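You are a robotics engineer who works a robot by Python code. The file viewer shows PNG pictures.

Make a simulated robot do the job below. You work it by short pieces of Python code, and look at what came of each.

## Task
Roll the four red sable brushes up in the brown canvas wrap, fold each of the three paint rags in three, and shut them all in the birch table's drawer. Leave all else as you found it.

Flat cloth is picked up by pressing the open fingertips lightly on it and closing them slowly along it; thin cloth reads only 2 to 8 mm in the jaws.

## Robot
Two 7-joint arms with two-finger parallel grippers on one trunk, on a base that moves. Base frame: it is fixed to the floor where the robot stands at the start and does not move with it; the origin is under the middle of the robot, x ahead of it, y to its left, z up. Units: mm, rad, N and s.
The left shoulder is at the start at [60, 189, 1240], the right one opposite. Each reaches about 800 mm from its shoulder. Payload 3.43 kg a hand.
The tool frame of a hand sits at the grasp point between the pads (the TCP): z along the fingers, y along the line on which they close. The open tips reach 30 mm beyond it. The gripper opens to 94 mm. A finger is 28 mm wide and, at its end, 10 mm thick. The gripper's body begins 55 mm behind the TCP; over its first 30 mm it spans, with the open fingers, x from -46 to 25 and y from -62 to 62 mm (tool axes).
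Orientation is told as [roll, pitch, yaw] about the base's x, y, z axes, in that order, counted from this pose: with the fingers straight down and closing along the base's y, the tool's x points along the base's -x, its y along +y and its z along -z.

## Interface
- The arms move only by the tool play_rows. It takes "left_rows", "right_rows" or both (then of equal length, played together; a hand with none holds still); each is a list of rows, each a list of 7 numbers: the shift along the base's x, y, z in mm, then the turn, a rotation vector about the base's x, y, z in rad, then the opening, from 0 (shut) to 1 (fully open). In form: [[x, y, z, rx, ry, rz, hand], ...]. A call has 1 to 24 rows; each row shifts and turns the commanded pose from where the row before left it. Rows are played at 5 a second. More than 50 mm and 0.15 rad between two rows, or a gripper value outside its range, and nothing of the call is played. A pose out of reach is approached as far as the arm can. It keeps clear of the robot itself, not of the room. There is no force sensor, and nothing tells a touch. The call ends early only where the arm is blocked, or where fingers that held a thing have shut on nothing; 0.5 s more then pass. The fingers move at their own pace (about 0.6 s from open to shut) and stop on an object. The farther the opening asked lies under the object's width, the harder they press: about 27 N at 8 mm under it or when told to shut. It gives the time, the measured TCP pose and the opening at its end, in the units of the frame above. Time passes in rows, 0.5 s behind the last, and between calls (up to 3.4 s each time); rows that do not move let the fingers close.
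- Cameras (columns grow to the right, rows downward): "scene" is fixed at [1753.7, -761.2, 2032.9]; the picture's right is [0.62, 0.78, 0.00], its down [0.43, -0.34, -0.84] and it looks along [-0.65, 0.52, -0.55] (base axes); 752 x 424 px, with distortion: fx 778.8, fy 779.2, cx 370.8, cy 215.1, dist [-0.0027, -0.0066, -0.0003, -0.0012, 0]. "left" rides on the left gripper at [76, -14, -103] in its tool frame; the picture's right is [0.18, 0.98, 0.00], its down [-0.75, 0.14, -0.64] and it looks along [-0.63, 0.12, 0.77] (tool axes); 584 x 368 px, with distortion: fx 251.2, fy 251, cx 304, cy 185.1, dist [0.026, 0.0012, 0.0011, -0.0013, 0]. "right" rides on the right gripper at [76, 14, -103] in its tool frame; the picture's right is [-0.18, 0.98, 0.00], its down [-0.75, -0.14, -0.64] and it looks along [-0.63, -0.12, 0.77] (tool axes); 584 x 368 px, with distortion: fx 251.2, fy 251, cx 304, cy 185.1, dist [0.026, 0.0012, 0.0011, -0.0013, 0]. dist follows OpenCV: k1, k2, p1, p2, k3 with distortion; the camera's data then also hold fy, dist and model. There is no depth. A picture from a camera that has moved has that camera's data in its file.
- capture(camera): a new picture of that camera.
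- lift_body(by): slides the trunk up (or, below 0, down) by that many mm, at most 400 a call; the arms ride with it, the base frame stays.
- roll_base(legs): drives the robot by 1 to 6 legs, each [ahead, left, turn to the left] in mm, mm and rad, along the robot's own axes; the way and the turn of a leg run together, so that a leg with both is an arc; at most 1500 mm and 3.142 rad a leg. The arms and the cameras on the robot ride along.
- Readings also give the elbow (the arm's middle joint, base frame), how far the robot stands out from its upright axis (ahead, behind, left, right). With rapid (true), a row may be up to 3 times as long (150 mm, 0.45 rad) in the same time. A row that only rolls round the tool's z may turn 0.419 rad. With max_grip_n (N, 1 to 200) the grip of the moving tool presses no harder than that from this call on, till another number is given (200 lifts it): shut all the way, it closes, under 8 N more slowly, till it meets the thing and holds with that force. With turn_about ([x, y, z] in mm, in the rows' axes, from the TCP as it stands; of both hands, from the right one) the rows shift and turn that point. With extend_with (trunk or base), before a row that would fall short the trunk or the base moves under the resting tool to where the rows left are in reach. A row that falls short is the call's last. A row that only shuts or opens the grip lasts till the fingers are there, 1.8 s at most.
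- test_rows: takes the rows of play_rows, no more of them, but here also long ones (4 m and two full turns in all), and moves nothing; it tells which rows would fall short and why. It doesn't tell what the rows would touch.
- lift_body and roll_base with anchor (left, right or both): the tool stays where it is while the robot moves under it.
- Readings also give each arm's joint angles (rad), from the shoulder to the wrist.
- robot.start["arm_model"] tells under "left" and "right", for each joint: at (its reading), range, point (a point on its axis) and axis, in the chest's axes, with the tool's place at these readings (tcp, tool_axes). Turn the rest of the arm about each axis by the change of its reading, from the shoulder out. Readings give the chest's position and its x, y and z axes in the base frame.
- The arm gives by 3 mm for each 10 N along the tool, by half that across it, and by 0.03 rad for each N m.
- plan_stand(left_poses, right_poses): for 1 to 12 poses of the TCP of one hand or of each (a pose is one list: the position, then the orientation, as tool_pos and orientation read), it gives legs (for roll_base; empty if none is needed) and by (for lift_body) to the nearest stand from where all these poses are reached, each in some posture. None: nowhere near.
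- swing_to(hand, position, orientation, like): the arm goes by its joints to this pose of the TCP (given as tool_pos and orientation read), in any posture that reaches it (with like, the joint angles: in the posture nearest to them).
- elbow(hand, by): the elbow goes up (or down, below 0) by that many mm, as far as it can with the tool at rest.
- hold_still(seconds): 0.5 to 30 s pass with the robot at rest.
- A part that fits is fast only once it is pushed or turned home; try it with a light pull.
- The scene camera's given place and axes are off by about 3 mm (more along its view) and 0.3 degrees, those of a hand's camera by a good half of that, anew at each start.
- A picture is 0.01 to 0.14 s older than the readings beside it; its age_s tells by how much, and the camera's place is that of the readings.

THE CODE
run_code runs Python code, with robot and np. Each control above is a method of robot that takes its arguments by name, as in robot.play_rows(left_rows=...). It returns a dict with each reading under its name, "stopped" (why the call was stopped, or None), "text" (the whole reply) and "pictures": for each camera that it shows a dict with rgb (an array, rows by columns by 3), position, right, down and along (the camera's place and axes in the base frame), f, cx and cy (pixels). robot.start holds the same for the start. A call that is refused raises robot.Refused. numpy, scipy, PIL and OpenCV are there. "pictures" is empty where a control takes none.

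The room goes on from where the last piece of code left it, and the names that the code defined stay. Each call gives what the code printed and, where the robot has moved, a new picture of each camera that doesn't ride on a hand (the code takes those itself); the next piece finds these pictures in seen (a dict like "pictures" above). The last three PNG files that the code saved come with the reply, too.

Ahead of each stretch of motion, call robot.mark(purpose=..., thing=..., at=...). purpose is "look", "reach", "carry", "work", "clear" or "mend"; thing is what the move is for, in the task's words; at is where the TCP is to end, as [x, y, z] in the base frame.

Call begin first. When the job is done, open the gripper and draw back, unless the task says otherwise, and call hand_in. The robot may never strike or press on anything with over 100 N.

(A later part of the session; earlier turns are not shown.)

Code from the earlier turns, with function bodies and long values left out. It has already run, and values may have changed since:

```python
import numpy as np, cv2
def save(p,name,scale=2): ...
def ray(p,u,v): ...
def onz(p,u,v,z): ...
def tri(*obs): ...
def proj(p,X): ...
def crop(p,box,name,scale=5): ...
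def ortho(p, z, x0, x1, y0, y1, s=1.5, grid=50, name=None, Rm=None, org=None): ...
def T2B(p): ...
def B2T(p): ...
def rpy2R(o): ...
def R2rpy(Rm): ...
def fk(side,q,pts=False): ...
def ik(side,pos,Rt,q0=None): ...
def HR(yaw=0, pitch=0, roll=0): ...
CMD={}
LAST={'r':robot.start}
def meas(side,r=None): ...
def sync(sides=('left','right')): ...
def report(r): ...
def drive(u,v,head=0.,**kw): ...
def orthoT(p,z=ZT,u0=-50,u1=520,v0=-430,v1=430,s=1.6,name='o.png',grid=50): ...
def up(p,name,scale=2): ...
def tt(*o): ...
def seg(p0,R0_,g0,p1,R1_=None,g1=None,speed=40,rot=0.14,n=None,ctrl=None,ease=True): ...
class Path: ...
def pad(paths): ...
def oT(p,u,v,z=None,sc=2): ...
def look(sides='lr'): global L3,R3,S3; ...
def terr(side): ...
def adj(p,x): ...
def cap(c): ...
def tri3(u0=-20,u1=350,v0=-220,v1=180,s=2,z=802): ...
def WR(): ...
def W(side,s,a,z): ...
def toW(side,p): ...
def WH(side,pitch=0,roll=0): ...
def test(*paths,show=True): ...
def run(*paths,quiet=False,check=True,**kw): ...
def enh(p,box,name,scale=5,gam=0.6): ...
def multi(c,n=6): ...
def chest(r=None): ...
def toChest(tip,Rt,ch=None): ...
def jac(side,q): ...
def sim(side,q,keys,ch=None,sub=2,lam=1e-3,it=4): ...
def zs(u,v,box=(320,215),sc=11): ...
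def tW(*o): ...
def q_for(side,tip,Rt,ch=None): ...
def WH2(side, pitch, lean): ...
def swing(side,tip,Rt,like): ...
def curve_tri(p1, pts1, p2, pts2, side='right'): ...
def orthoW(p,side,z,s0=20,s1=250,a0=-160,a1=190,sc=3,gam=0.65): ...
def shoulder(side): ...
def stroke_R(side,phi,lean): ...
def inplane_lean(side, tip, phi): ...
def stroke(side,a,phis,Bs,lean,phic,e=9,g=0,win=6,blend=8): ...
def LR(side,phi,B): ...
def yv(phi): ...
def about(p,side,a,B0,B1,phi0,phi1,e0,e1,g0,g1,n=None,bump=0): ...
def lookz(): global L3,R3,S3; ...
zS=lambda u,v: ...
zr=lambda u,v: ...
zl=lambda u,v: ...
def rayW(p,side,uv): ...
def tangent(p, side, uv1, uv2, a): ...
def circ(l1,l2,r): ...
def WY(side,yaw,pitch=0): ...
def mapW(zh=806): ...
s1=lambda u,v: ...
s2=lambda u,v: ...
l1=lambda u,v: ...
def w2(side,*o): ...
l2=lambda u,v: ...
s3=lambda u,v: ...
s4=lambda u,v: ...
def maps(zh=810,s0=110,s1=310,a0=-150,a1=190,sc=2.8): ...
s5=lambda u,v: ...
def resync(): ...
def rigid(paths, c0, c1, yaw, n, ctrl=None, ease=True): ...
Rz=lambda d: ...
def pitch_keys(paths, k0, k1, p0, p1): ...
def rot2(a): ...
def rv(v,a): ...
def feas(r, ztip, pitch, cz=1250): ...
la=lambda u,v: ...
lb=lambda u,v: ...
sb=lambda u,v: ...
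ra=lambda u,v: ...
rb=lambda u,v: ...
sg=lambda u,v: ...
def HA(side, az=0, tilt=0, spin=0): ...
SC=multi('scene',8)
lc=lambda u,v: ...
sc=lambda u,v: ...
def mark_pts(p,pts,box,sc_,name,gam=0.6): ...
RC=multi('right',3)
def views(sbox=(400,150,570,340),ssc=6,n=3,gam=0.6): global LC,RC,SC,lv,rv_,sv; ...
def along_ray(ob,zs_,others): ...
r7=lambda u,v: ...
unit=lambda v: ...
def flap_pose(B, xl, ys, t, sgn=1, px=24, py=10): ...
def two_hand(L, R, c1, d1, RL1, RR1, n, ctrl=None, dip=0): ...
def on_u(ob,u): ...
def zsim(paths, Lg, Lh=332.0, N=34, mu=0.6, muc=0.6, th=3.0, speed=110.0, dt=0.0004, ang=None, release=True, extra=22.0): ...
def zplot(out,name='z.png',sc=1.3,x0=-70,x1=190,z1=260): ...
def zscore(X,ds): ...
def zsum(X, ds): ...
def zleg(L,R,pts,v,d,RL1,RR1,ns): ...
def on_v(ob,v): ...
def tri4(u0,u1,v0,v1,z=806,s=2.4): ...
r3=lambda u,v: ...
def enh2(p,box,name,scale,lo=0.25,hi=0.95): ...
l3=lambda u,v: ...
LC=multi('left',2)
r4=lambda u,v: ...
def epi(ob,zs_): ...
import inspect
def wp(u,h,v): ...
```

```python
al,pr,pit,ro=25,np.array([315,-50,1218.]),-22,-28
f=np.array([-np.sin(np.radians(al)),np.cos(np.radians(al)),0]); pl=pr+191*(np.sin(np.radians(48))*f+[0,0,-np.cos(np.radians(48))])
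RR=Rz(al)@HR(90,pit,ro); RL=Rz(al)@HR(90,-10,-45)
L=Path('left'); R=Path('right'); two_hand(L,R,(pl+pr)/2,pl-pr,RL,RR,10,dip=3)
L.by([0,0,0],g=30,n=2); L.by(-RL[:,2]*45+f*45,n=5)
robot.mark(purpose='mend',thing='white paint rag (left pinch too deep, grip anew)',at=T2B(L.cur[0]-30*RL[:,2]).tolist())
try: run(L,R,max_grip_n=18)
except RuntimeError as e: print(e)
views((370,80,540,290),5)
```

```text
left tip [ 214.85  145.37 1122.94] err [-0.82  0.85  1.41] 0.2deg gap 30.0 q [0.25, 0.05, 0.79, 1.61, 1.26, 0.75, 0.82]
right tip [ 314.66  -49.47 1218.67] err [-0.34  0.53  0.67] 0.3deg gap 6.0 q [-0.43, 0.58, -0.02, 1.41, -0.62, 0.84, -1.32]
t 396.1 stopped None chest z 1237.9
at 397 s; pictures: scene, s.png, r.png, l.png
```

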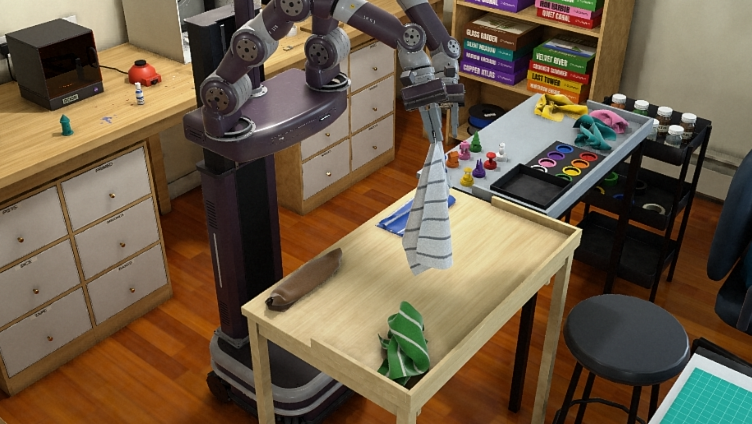

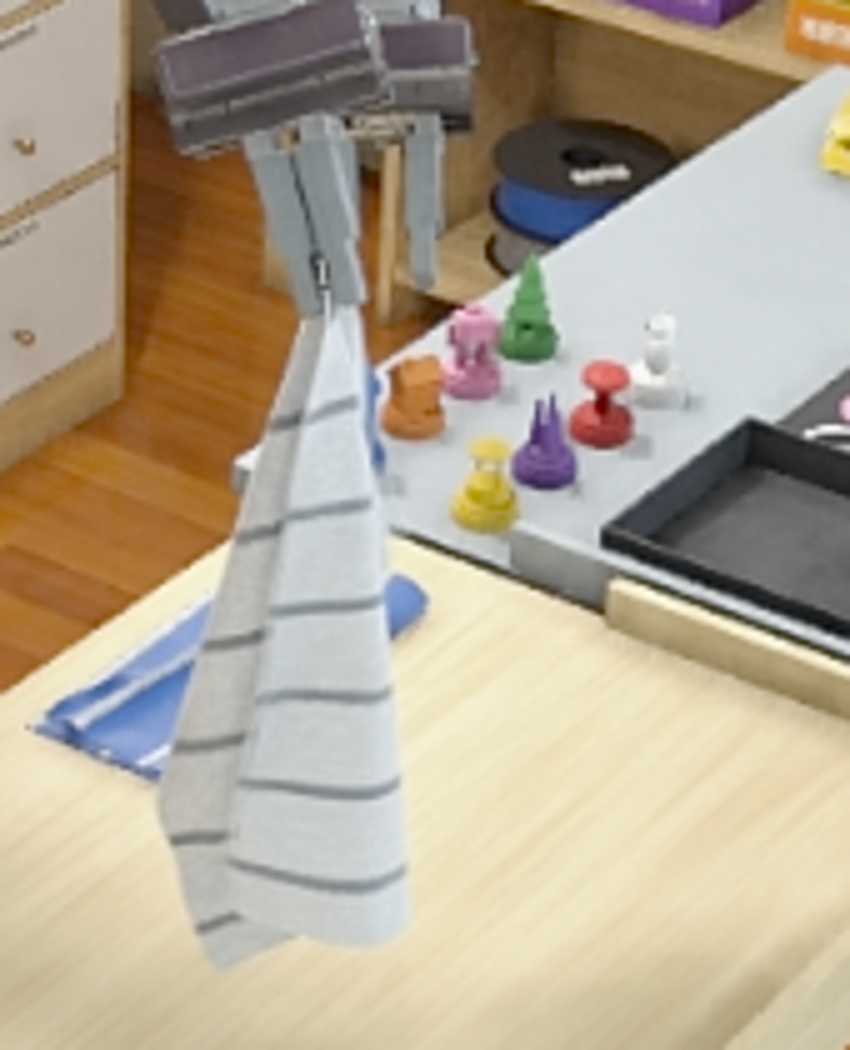

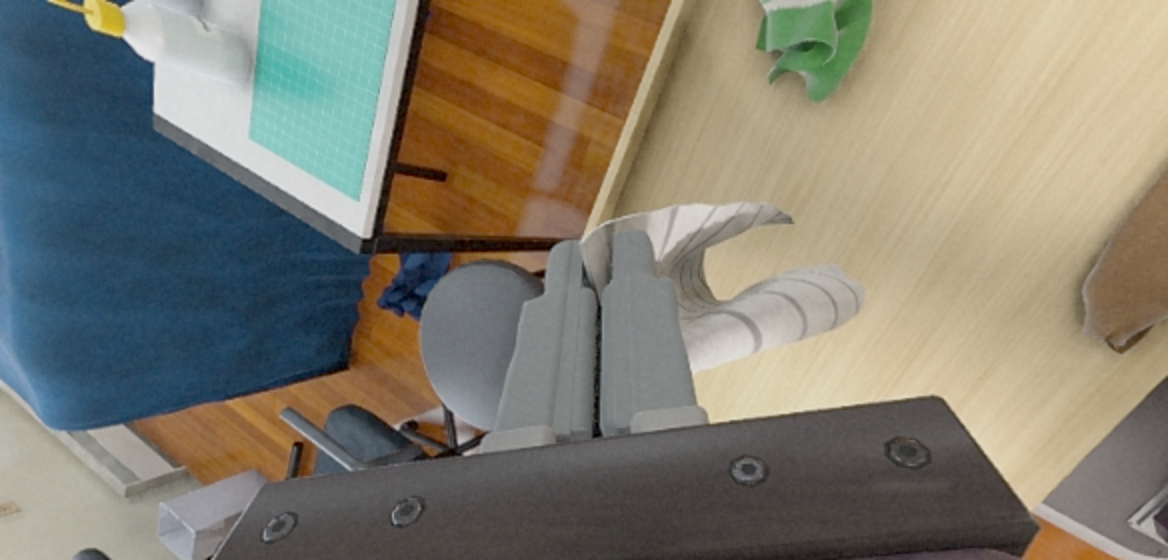

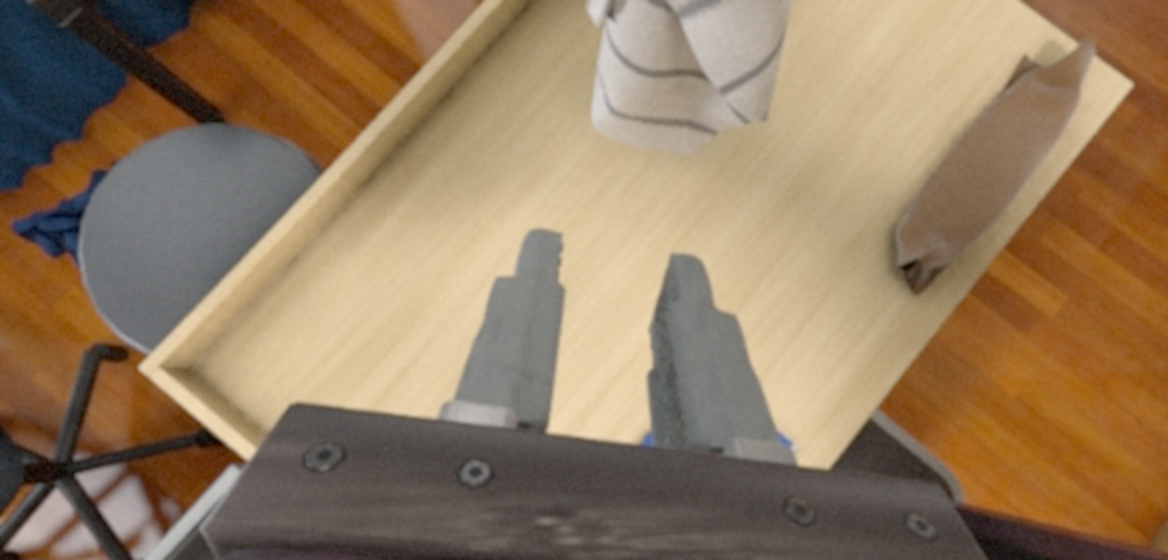

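```python
enh(LC,(275,0,415,90),'l.png',8,0.9); enh(RC,(280,90,440,200),'r.png',7,0.9); enh(SC,(395,125,465,280),'s.png',8,1.2)
for p in [(592,18),(605,28),(690,20),(722,92),(755,122),(690,150),(595,125)]:
    o=lv(*p); print(p,[ (o[0]+o[1]*(z-o[0][2])/o[1][2]).round(0) if False else B2T(onz(LC,p[0]/2,p[1]/2,z)).round(0) for z in (1030,950,850)])
```

```text
(592, 18) [array([ 326.,   22., 1030.]), array([371., -29., 950.]), array([427., -93., 850.])]
(605, 28) [array([ 318.,   22., 1030.]), array([360., -29., 950.]), array([412., -94., 850.])]
(690, 20) [array([ 287.,   -9., 1030.]), array([319., -71., 950.]), array([ 359., -149.,  850.])]
(722, 92) [array([ 250.,   10., 1030.]), array([270., -45., 950.]), array([ 295., -114.,  850.])]
(755, 122) [array([ 227.,   12., 1030.]), array([240., -43., 950.]), array([ 255., -111.,  850.])]
(690, 150) [array([ 243.,   45., 1030.]), array([261.,   1., 950.]), array([283., -54., 850.])]
(595, 125) [array([ 289.,   65., 1030.]), array([321.,  28., 950.]), array([361., -18., 850.])]
at 397 s; pictures: l.png, r.png, s.png
```

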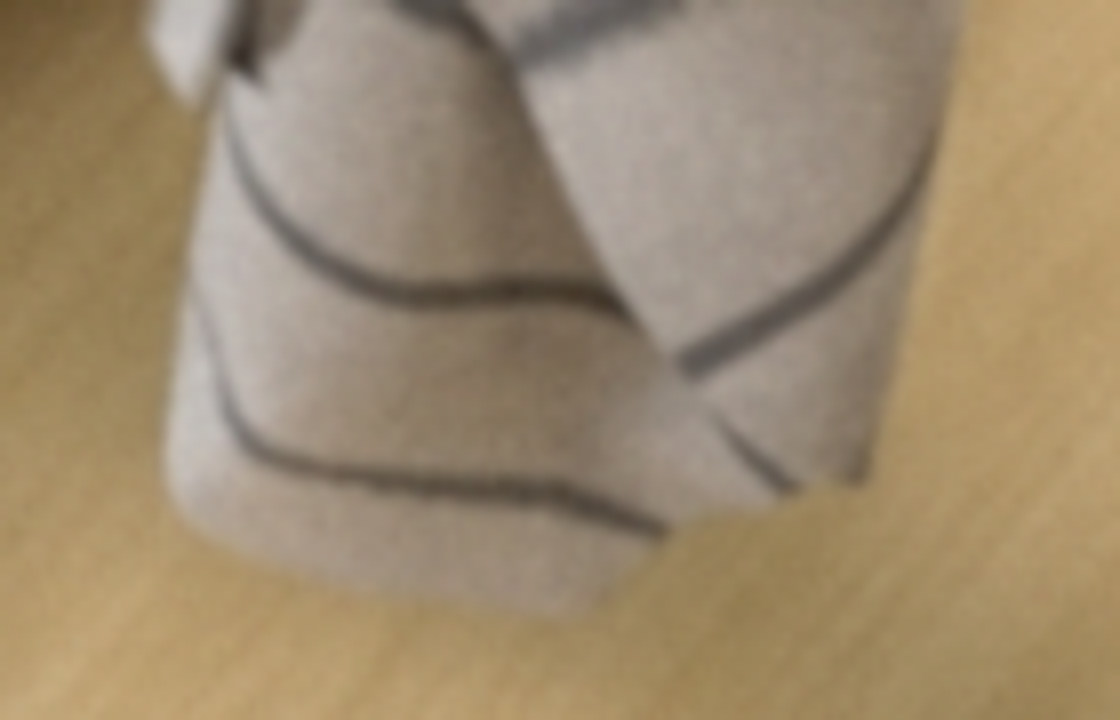

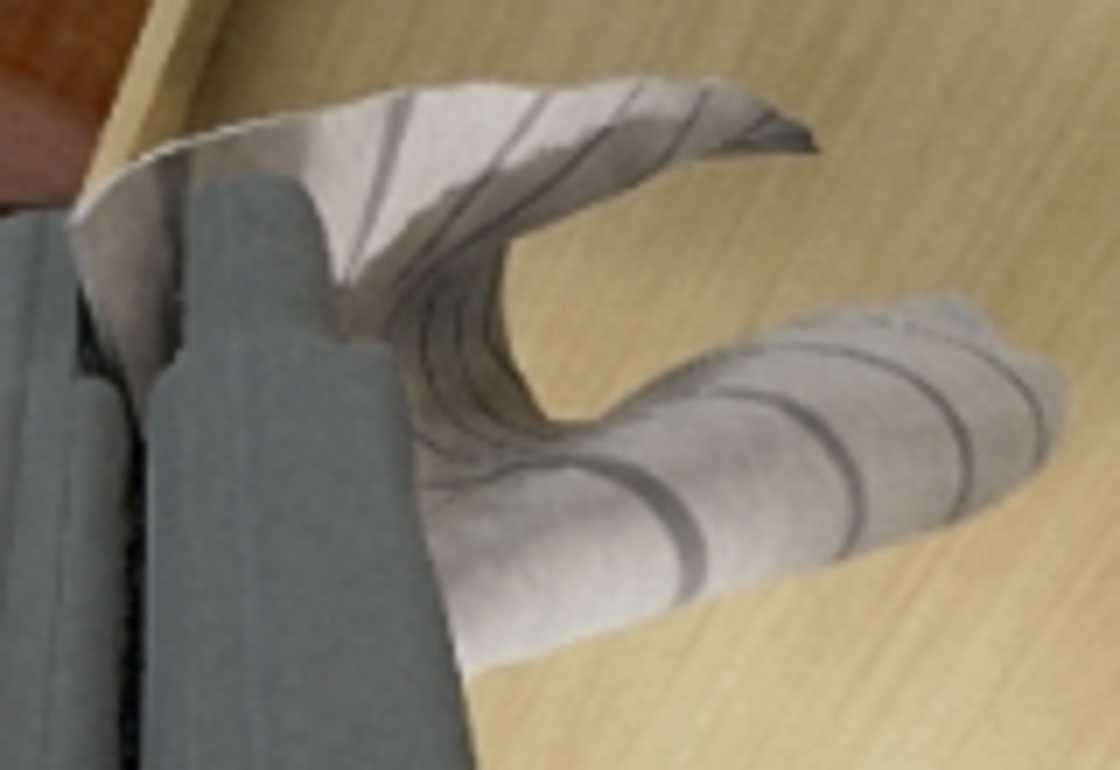

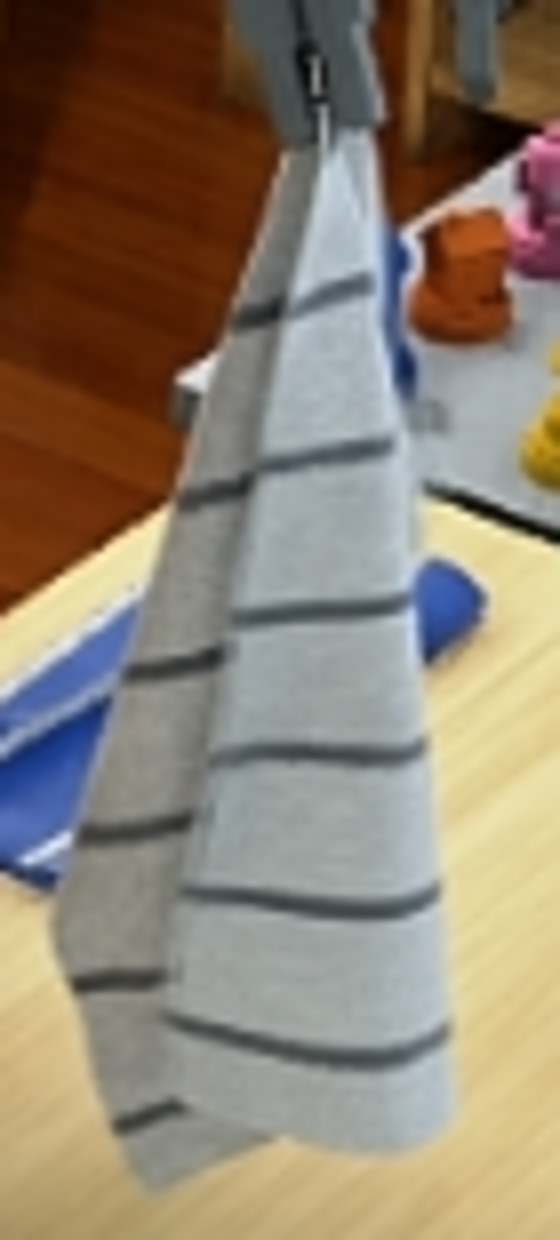

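```python
LA=LC; SA=SC
L=Path('left'); Rm=Rz(20)@HR(0,-5,-55); L.to([250,120,1085],Rm,g=40,n=6)
o=sim('left',LAST['r']['left_joint angles'],L.k); print(o[[0,-1]])
print(np.linalg.norm(np.array(L.rows())[:,3:6],axis=1))
robot.mark(purpose='reach',thing='white paint rag, free corner',at=T2B(np.array([320,25,1030.])).tolist())
run(L,rapid=True)
views((370,80,540,290),5)
```

```text
[[ 0.26  0.06  0.88  1.53  1.31  0.79  0.51  0.  ]
 [ 0.26  0.78  0.    1.85  1.4   0.96 -1.01  0.  ]]
[0.27 0.27 0.27 0.27 0.27 0.27]
left tip [ 249.84  120.86 1086.01] err [-0.16  0.86  1.01] 0.2deg gap 40.1 q [0.26, 0.6, 0.34, 1.66, 1.37, 0.96, -0.97]
right tip [ 314.57  -49.45 1218.67] err [-0.43  0.55  0.67] 0.3deg gap 6.0 q [-0.43, 0.49, 0.17, 1.3, -0.61, 0.85, -1.33]
t 400.0 stopped None chest z 1239.1
at 400 s; pictures: scene, s.png, r.png, l.png
```

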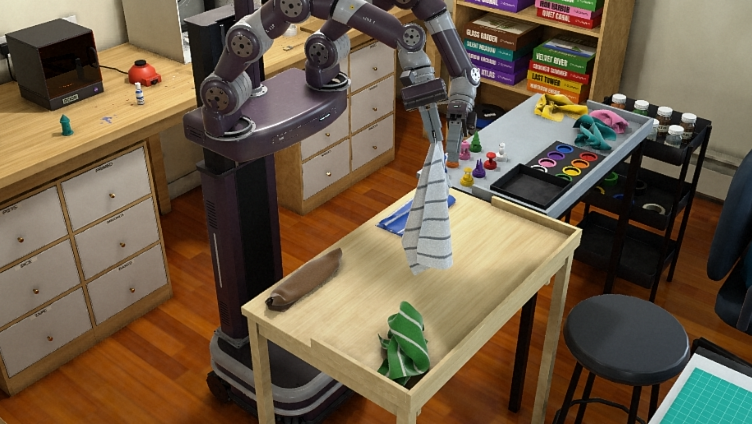

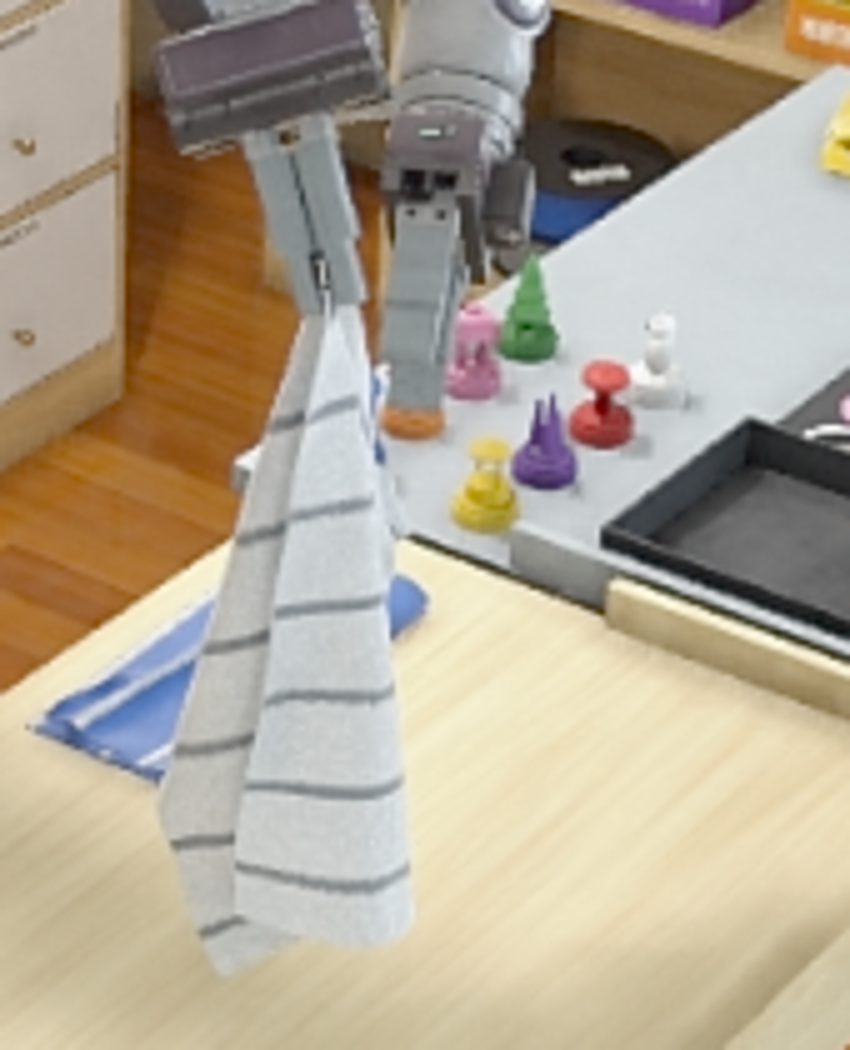

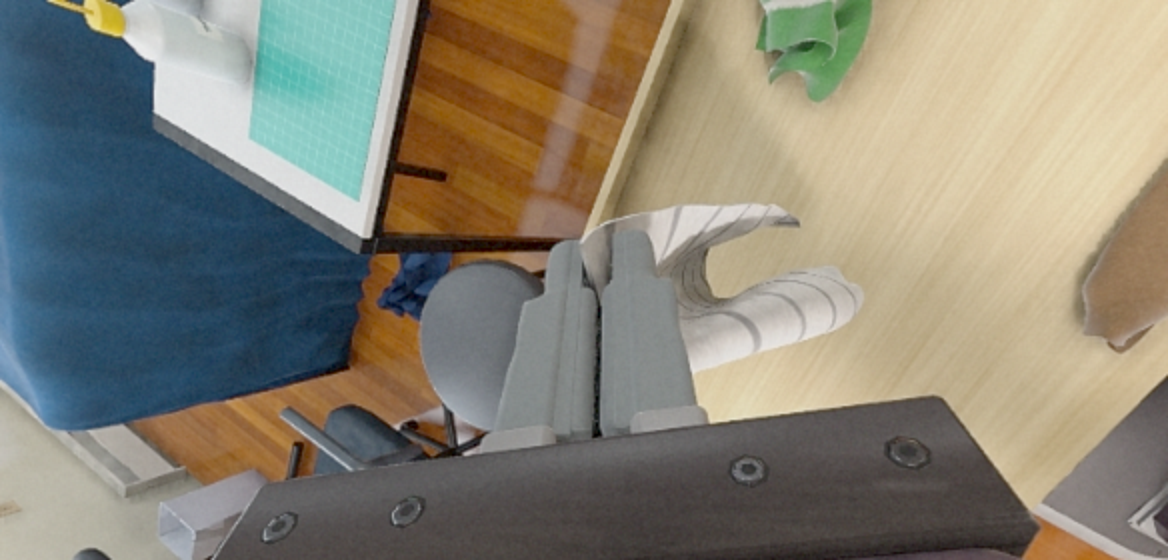

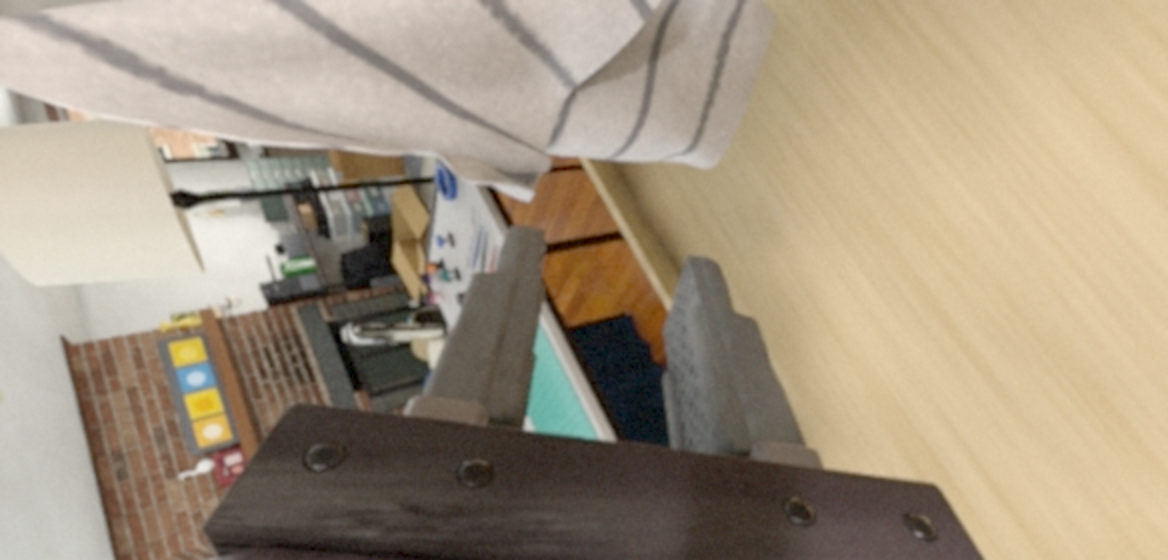

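```python
LB=LC; SB=SC
enh(LC,(170,20,330,120),'l.png',7,0.9); enh(SC,(430,140,465,200),'s.png',18,1.5)
print(tt((LA,299,13),(LB,264,100)) if False else None)
print(lv(528,200)[1:])
```

```text
None
(263.75, 99.75)
at 400 s; pictures: l.png, s.png
```

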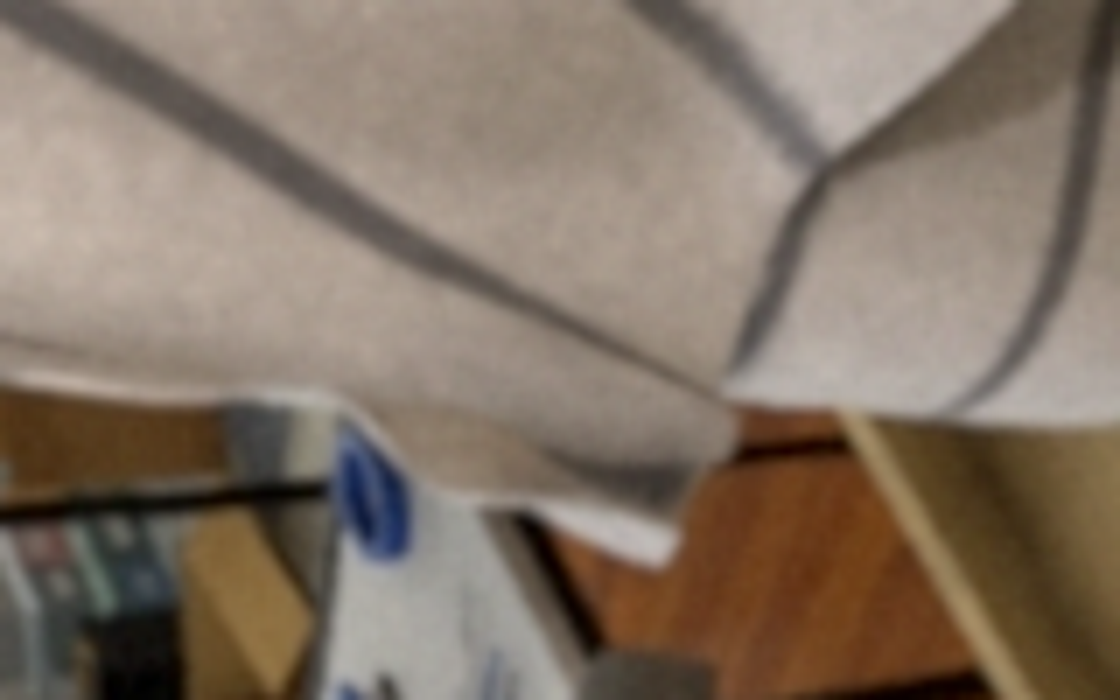

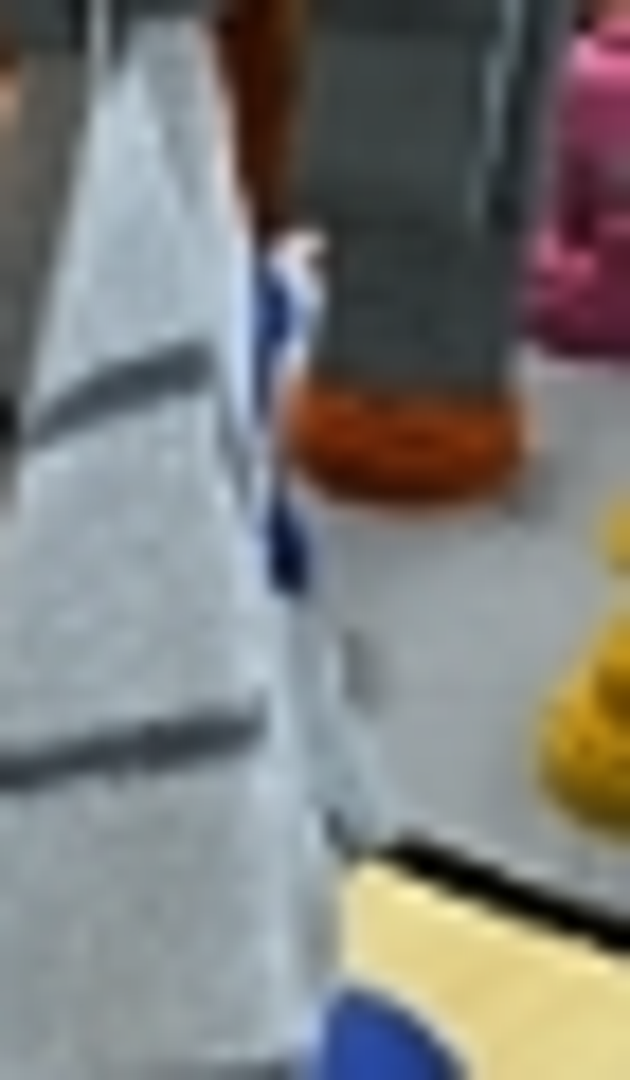

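```python
a=lambda x,y:(LA,275+x/8-.5,y/8-.5); b=lambda x,y:(LB,170+x/7-.5,20+y/7-.5); s_=lambda x,y:(SB,430+x/18-.5,140+y/18-.5)
print('tip',tt(a(190,105),b(670,565)),tt(s_(385,830),b(670,565)),tt(s_(385,830),a(190,105)))
print('tip2',tt(a(150,35),b(520,505)),tt(s_(385,800),b(520,505)))
print('s1end',tt(a(255,80),b(690,490)),tt(s_(340,840),b(690,490)))
print('s2end',tt(a(400,5),b(725,400)),tt(a(490,50),b(725,400)))
print('s3end',tt(a(520,55),b(825,170)))
print('s4end',tt(a(690,372),(LB,324,8)))
for nm,pt in (('tip',(670,565)),('s1',(690,490)),('s2',(725,400)),('s3',(825,170)),('e1',(520,505)),('e2',(430,490)),('e3',(330,400)),('e4',(0,375))):
    print(nm,[on_v(b(*pt),v).round(0) for v in (40,20,0,-20)])
print(B2T(LB['position']),B2T(LA['position']))
```

```text
tip (array([ 305.46,   42.4 , 1059.96]), [0.4, 0.4]) (array([ 307.07,   39.09, 1058.  ]), [1.2, 1.2]) (array([ 306.34,   40.26, 1056.86]), [1.1, 1.1])
tip2 (array([ 298.04,   46.43, 1081.08]), [7.6, 7.6]) (array([ 313.87,   23.79, 1071.64]), [1.1, 1.1])
s1end (array([ 306.85,   29.26, 1050.48]), [0.2, 0.2]) (array([ 300.51,   35.24, 1055.27]), [0.5, 0.5])
s2end (array([ 308.53,    5.94, 1036.27]), [5.1, 5.1]) (array([ 290.61,   18.8 , 1050.73]), [8.9, 8.9])
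s3end (array([308.95, -34.24, 995.73]), [1.0, 1.0])
s4end (array([266.26, -31.56, 967.92]), [0.8, 0.8])
tip [array([ 308.,   40., 1058.]), array([ 332.,   20., 1043.]), array([ 357.,    0., 1027.]), array([ 381.,  -20., 1011.])]
s1 [array([ 294.,   40., 1059.]), array([ 317.,   20., 1043.]), array([ 340.,    0., 1028.]), array([ 362.,  -20., 1012.])]
s2 [array([ 280.,   40., 1058.]), array([ 301.,   20., 1043.]), array([ 321.,    0., 1027.]), array([ 342.,  -20., 1011.])]
s3 [array([ 250.,   40., 1055.]), array([ 266.,   20., 1039.]), array([ 282.,    0., 1023.]), array([ 299.,  -20., 1006.])]
e1 [array([ 294.,   40., 1082.]), array([ 317.,   20., 1069.]), array([ 339.,    0., 1057.]), array([ 362.,  -20., 1044.])]
e2 [array([ 290.,   40., 1093.]), array([ 312.,   20., 1083.]), array([ 334.,    0., 1072.]), array([ 356.,  -20., 1061.])]
e3 [array([ 276.,   40., 1106.]), array([ 296.,   20., 1097.]), array([ 316.,    0., 1088.]), array([ 336.,  -20., 1079.])]
e4 [array([ 271.,   40., 1136.]), array([ 290.,   20., 1132.]), array([ 310.,    0., 1127.]), array([ 329.,  -20., 1122.])]
[ 136.34  179.96 1169.6 ] [ 190.8   177.12 1271.  ]
at 400 s; pictures: none, as the robot has not moved
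```

```python
Bc=np.array([306.,41,1058]); ys=unit(np.array([315,-50,1219.])-Bc); xl=unit(np.array([0.05,-0.85,-0.5]))
p,Rp=flap_pose(Bc,xl,ys,78,px=24,py=14); print(p,Rp)
L=Path('left'); L.to(p-62*Rp[:,2],Rp,g=46,n=7)
o=sim('left',LAST['r']['left_joint angles'],L.k); print(o)
print(np.linalg.norm(np.array(L.rows())[:,3:6],axis=1)); print(test(L) if False else '')
```

```text
[ 307.91   13.28 1057.92] [[-0.06  1.    0.04]
 [ 0.67  0.07 -0.74]
 [-0.74 -0.02 -0.67]]
[[  0.21   0.63   0.34   1.65   1.39   0.96  -1.2   22.55]
 [  0.16   0.63   0.34   1.65   1.38   0.96  -1.41  41.64]
 [  0.13   0.63   0.34   1.65   1.35   0.96  -1.62  59.01]
 [  0.1    0.62   0.34   1.65   1.31   0.96  -1.82  75.1 ]
 [  0.08   0.6    0.34   1.65   1.25   0.96  -2.01  89.62]
 [  0.06   0.58   0.34   1.65   1.18   0.96  -2.2  101.95]
 [  0.06   0.55   0.34   1.65   1.11   0.96  -2.38 112.26]]
[0.25 0.25 0.25 0.25 0.25 0.25 0.25]
at 400 s; pictures: none, as the robot has not moved
```

```python
PR=CMD['right'][0].copy()
for da,t in ((28,76),(35,76)):
    Q=Rz(da); p,Rp=flap_pose(PR+Q@(Bc-PR),Q@ys,Q@ys,t) if False else flap_pose(PR+Q@(Bc-PR),Q@xl,Q@ys,t,px=24,py=14)
    L=Path('left'); R=Path('right'); L.to(p-62*Rp[:,2],Rp,g=46,n=9); R.to(PR,Q@CMD['right'][1],n=9)
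    L2=Path('left'); L2.k=list(L.k); L2.to(p,n=4)
    print(da,p,Rp[:,2]); print(sim('left',LAST['r']['left_joint angles'],L2.k)[[0,2,4,6,8,-1]]); print(sim('right',LAST['r']['right_joint angles'],R.k)[-1])
    print(np.linalg.norm(np.array(L.rows())[:,3:6],axis=1).max()); test(L,R)
```

```text
28 [ 279.03    2.54 1057.92] [ 0.37 -0.61 -0.7 ]
[[ 0.24  0.6   0.34  1.65  1.36  0.94 -1.1   0.  ]
 [ 0.19  0.56  0.37  1.64  1.34  0.89 -1.34  0.  ]
 [ 0.12  0.51  0.39  1.63  1.34  0.82 -1.59  0.  ]
 [ 0.05  0.46  0.43  1.62  1.34  0.75 -1.85  0.  ]
 [-0.    0.41  0.48  1.6   1.36  0.67 -2.13  0.  ]
 [-0.09  0.55  0.5   1.47  1.47  0.62 -2.18  0.  ]]
[-0.31  0.39  0.18  1.48 -0.29  0.52 -2.07  0.  ]
0.16007687531807116
every row is in reach
35 [ 272.89   -2.23 1057.92] [ 0.44 -0.56 -0.7 ]
[[ 0.24  0.59  0.35  1.66  1.37  0.93 -1.09  0.  ]
 [ 0.17  0.52  0.38  1.67  1.38  0.85 -1.34  0.  ]
 [ 0.09  0.45  0.42  1.68  1.42  0.75 -1.6   0.  ]
 [ 0.01  0.38  0.48  1.69  1.47  0.65 -1.88  0.  ]
 [-0.06  0.3   0.57  1.67  1.55  0.57 -2.19  0.  ]
 [-0.14  0.46  0.6   1.5   1.66  0.52 -2.25  0.  ]]
[-0.28  0.38  0.17  1.5  -0.11  0.49 -2.36  0.  ]
0.1521634732318
every row is in reach
at 400 s; pictures: scene
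```

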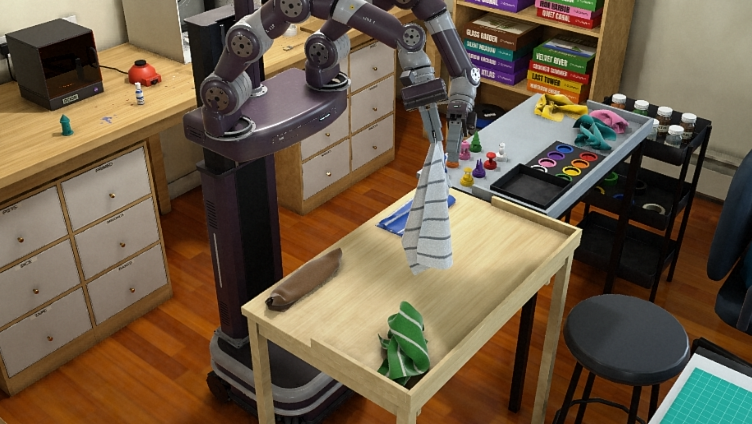

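```python
Q=Rz(28); p,Rp=flap_pose(PR+Q@(Bc-PR),Q@xl,Q@ys,76,px=24,py=14)
L=Path('left'); R=Path('right'); L.to(p-66*Rp[:,2],Rp,g=46,n=11); R.to(PR,Q@CMD['right'][1],n=9); R.wait(2)
robot.mark(purpose='reach',thing='white paint rag, free corner',at=T2B(p-30*Rp[:,2]).tolist())
run(L,R)
views((370,80,540,290),5)
```

```text
left tip [ 254.64   43.47 1105.37] err [-0.12  0.51  1.25] 0.3deg gap 46.1 q [0.0, 0.38, 0.5, 1.6, 1.35, 0.68, -2.12]
right tip [ 315.33  -50.09 1219.22] err [ 0.33 -0.09  1.22] 0.1deg gap 6.0 q [-0.31, 0.38, 0.18, 1.48, -0.28, 0.53, -2.08]
t 403.2 stopped None chest z 1239.1
at 403 s; pictures: scene, s.png, r.png, l.png
```

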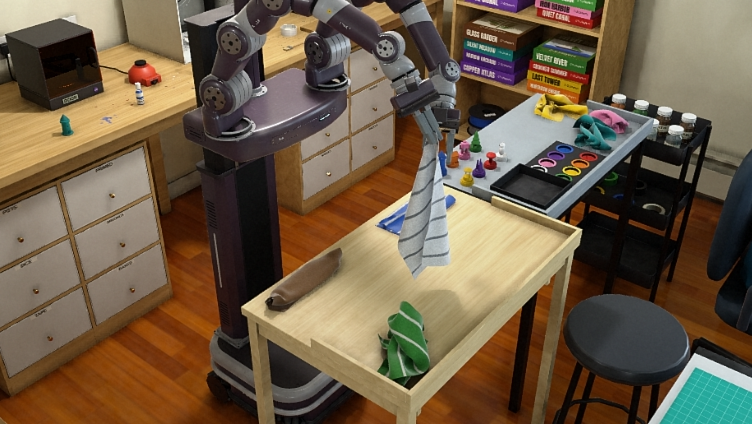

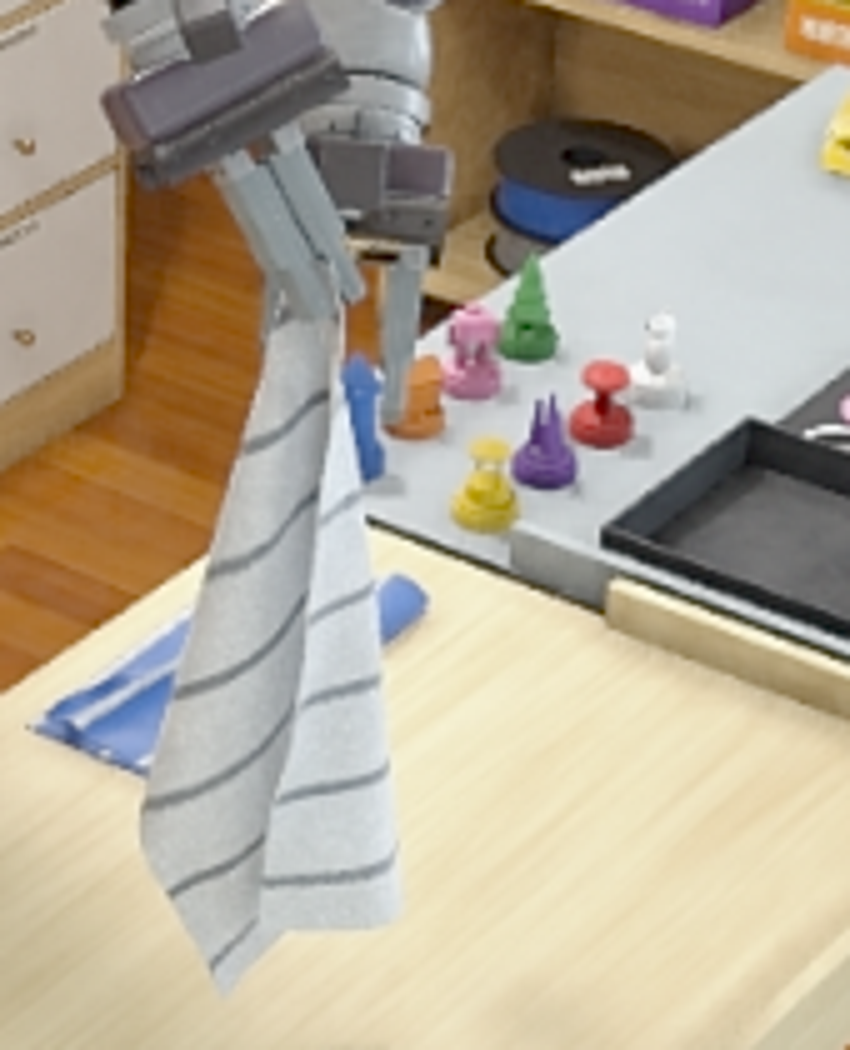

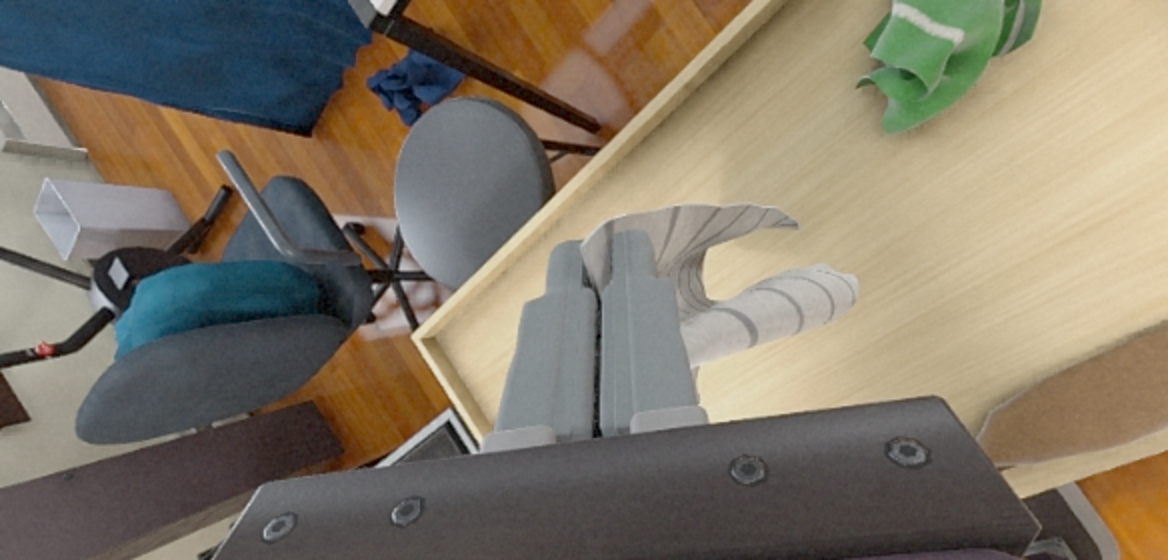

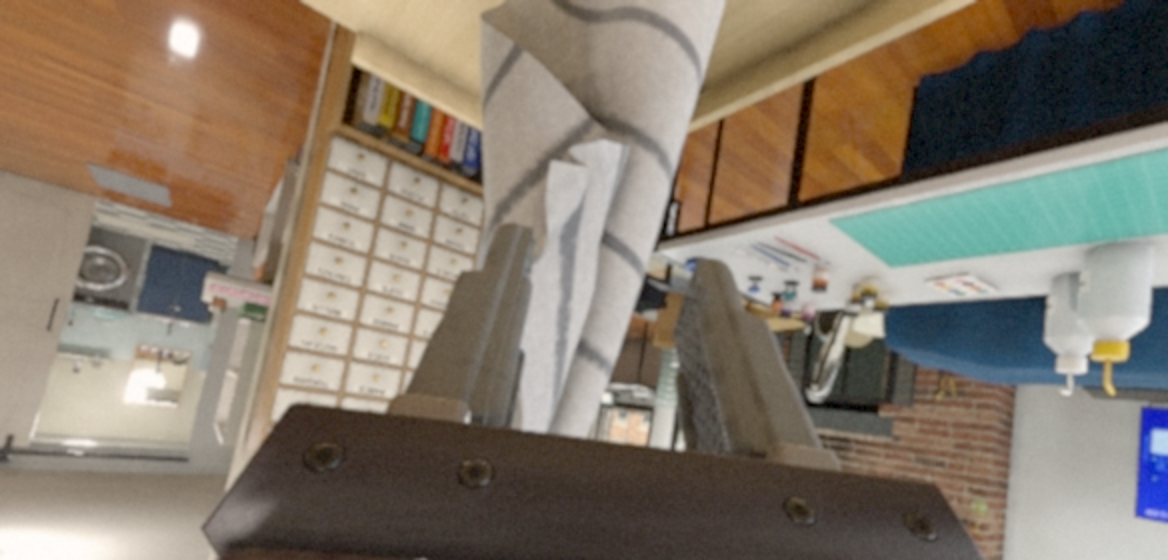

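```python
LD=LC
pts=[PR+Q@(Bc-PR), p, p+23*Rp[:,1], p-23*Rp[:,1], PR+Q@(np.array([315,5,1032])-PR), PR+Q@(np.array([309,-34,996])-PR)]
print([np.round(proj(LC,T2B(x)),1) for x in pts])
enh(LC,(230,30,370,220),'l.png',6,0.9)
for z in (1065,1058,1050):
    print(z,[B2T(onz(LC,x,y,z)).round(0) for x,y in ((276,80),(293,84),(303,70),(314,72))])
```

```text
[array([[308.6,  82.7]]), array([[303.5,  98.9]]), array([[331.2, 104.2]]), array([[274.9,  93.4]]), array([[314.3,  75.4]]), array([[304.7,  58.5]])]
1065 [array([ 242.,   21., 1065.]), array([ 251.,   27., 1065.]), array([ 245.,   46., 1065.]), array([ 250.,   49., 1065.])]
1058 [array([ 248.,    9., 1058.]), array([ 259.,   15., 1058.]), array([ 252.,   35., 1058.]), array([ 257.,   39., 1058.])]
1050 [array([ 256.,   -5., 1050.]), array([ 268.,    1., 1050.]), array([ 260.,   23., 1050.]), array([ 266.,   28., 1050.])]
at 403 s; pictures: l.png
```

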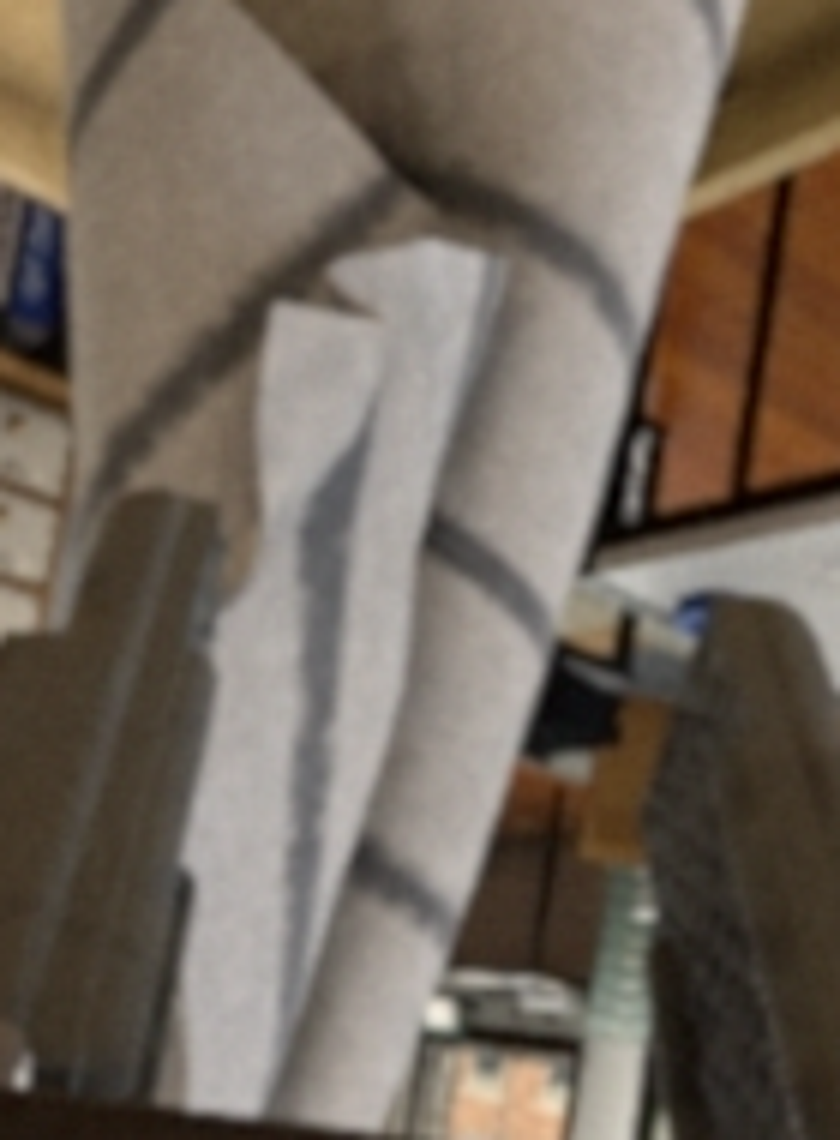

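```python
d=lambda x,y:(LD,230+x/6-.5,30+y/6-.5)
tip,Rt=meas('left')
for nm,pt in (('corner',(275,300)),('s1',(382,318)),('z',(330,270)),('k',(430,240)),('s2',(505,260)),('te',(260,560)),('te2',(215,620))):
    print(nm,[ (Rt.T@(B2T(onz(LD,*d(*pt)[1:],z))-tip)).round(0) for z in ((1068,1058,1048) if nm[:2]!='te' else (1100,1090,1080))])
```

```text
corner [array([ 23., -22.,  30.]), array([ 16., -23.,  52.]), array([  9., -24.,  73.])]
s1 [array([ 24., -11.,  29.]), array([ 17., -10.,  51.]), array([ 10., -10.,  72.])]
z [array([ 29., -17.,  24.]), array([ 23., -17.,  45.]), array([ 17., -17.,  65.])]
k [array([36., -8., 17.]), array([30., -7., 37.]), array([25., -6., 57.])]
s2 [array([35., -1., 18.]), array([30.,  1., 37.]), array([24.,  3., 57.])]
te [array([ 11., -19.,  -3.]), array([ -4., -20.,  27.]), array([-19., -22.,  57.])]
te2 [array([ -6., -24.,  14.]), array([-24., -26.,  48.]), array([-43., -28.,  81.])]
at 403 s; pictures: none, as the robot has not moved
```

```python
L=Path('left'); L.by(Rp@np.array([2,-16,30.]),g=52,n=3)
run(L)
LE=multi('left',3); enh(LE,(230,30,400,220),'l.png',6,0.9)
```

```text
left tip [ 250.55   17.64 1083.02] err [-0.91  0.34  1.06] 0.1deg gap 53.0 q [-0.07, 0.39, 0.56, 1.58, 1.46, 0.63, -2.2]
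right tip [ 315.4   -50.21 1219.12] err [ 0.4  -0.21  1.12] 0.1deg gap 6.0 q [-0.31, 0.38, 0.18, 1.48, -0.28, 0.53, -2.08]
t 404.2 stopped None chest z 1239.1
at 404 s; pictures: scene, l.png
```

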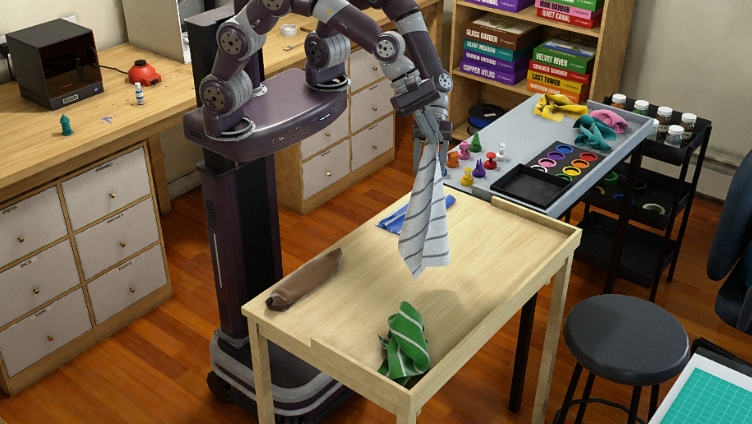

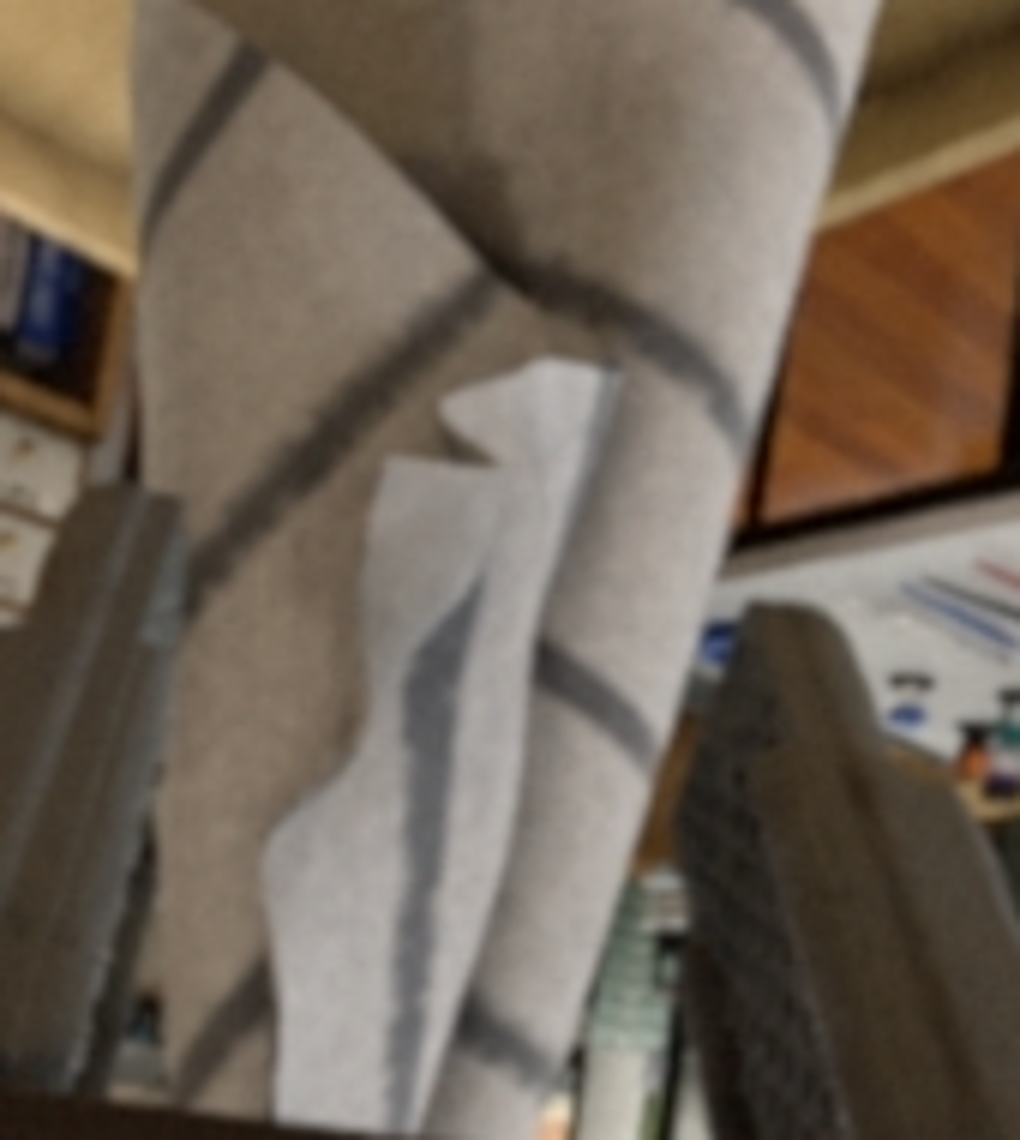

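```python
e=lambda x,y:(LE,230+x/6-.5,30+y/6-.5)
tip,Rt=meas('left')
for nm,a_,b_ in (('corner',(275,300),(388,459)),('s1',(382,318),(500,463)),('z',(330,270),(441,405)),('k',(430,240),(541,358)),('s2',(505,260),(622,370)),('te',(262,560),(362,745)),('te2',(215,625),(268,845)),('s1a',(370,425),(484,580)),('s4',(405,178),(490,275))):
    X,er=tt(d(*a_),e(*b_)); print(nm,X.round(0),er,(Rt.T@(X-tip)).round(0),np.linalg.norm(X-PR).round(0))
```

```text
corner [ 249.    6. 1058.] [1.1, 1.1] [12. -7. 24.] 183.0
s1 [ 267.    2. 1050.] [0.9, 0.9] [ 8.  6. 39.] 182.0
z [ 263.   -7. 1042.] [0.7, 0.7] [10. -2. 48.] 188.0
k [ 283.  -14. 1026.] [0.6, 0.6] [10. 12. 72.] 198.0
s2 [ 297.  -14. 1022.] [0.2, 0.2] [ 7. 24. 79.] 200.0
te [ 255.    2. 1087.] [1.5, 1.5] [-14.  -5.   9.] 153.0
te2 [ 241.   13. 1101.] [4.0, 4.0] [-12. -11. -13.] 152.0
s1a [ 269.   -0. 1063.] [0.9, 0.9] [-3.  6. 32.] 169.0
s4 [301. -52. 993.] [1.0, 1.0] [  4.   8. 124.] 226.0
at 404 s; pictures: none, as the robot has not moved
```

```python
L=Path('left'); L.by(Rp@np.array([-3,0,48.]),n=4); L.grip(20,2); L.grip(0,2); L.wait(2)
try: run(L,max_grip_n=18)
except RuntimeError as e_: print(e_)
LF=multi('left',3); enh(LF,(230,30,400,220),'l.png',5,0.9)
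```

```text
left tip [ 269.1   -13.7  1051.34] err [-1.14  0.15  0.83] 0.3deg gap 6.5 q [-0.14, 0.51, 0.58, 1.45, 1.52, 0.59, -2.2]
right tip [ 315.38  -50.31 1219.22] err [ 0.38 -0.31  1.22] 0.1deg gap 6.0 q [-0.31, 0.38, 0.18, 1.48, -0.28, 0.53, -2.08]
t 408.4 stopped None chest z 1239.1
at 409 s; pictures: scene, l.png
```

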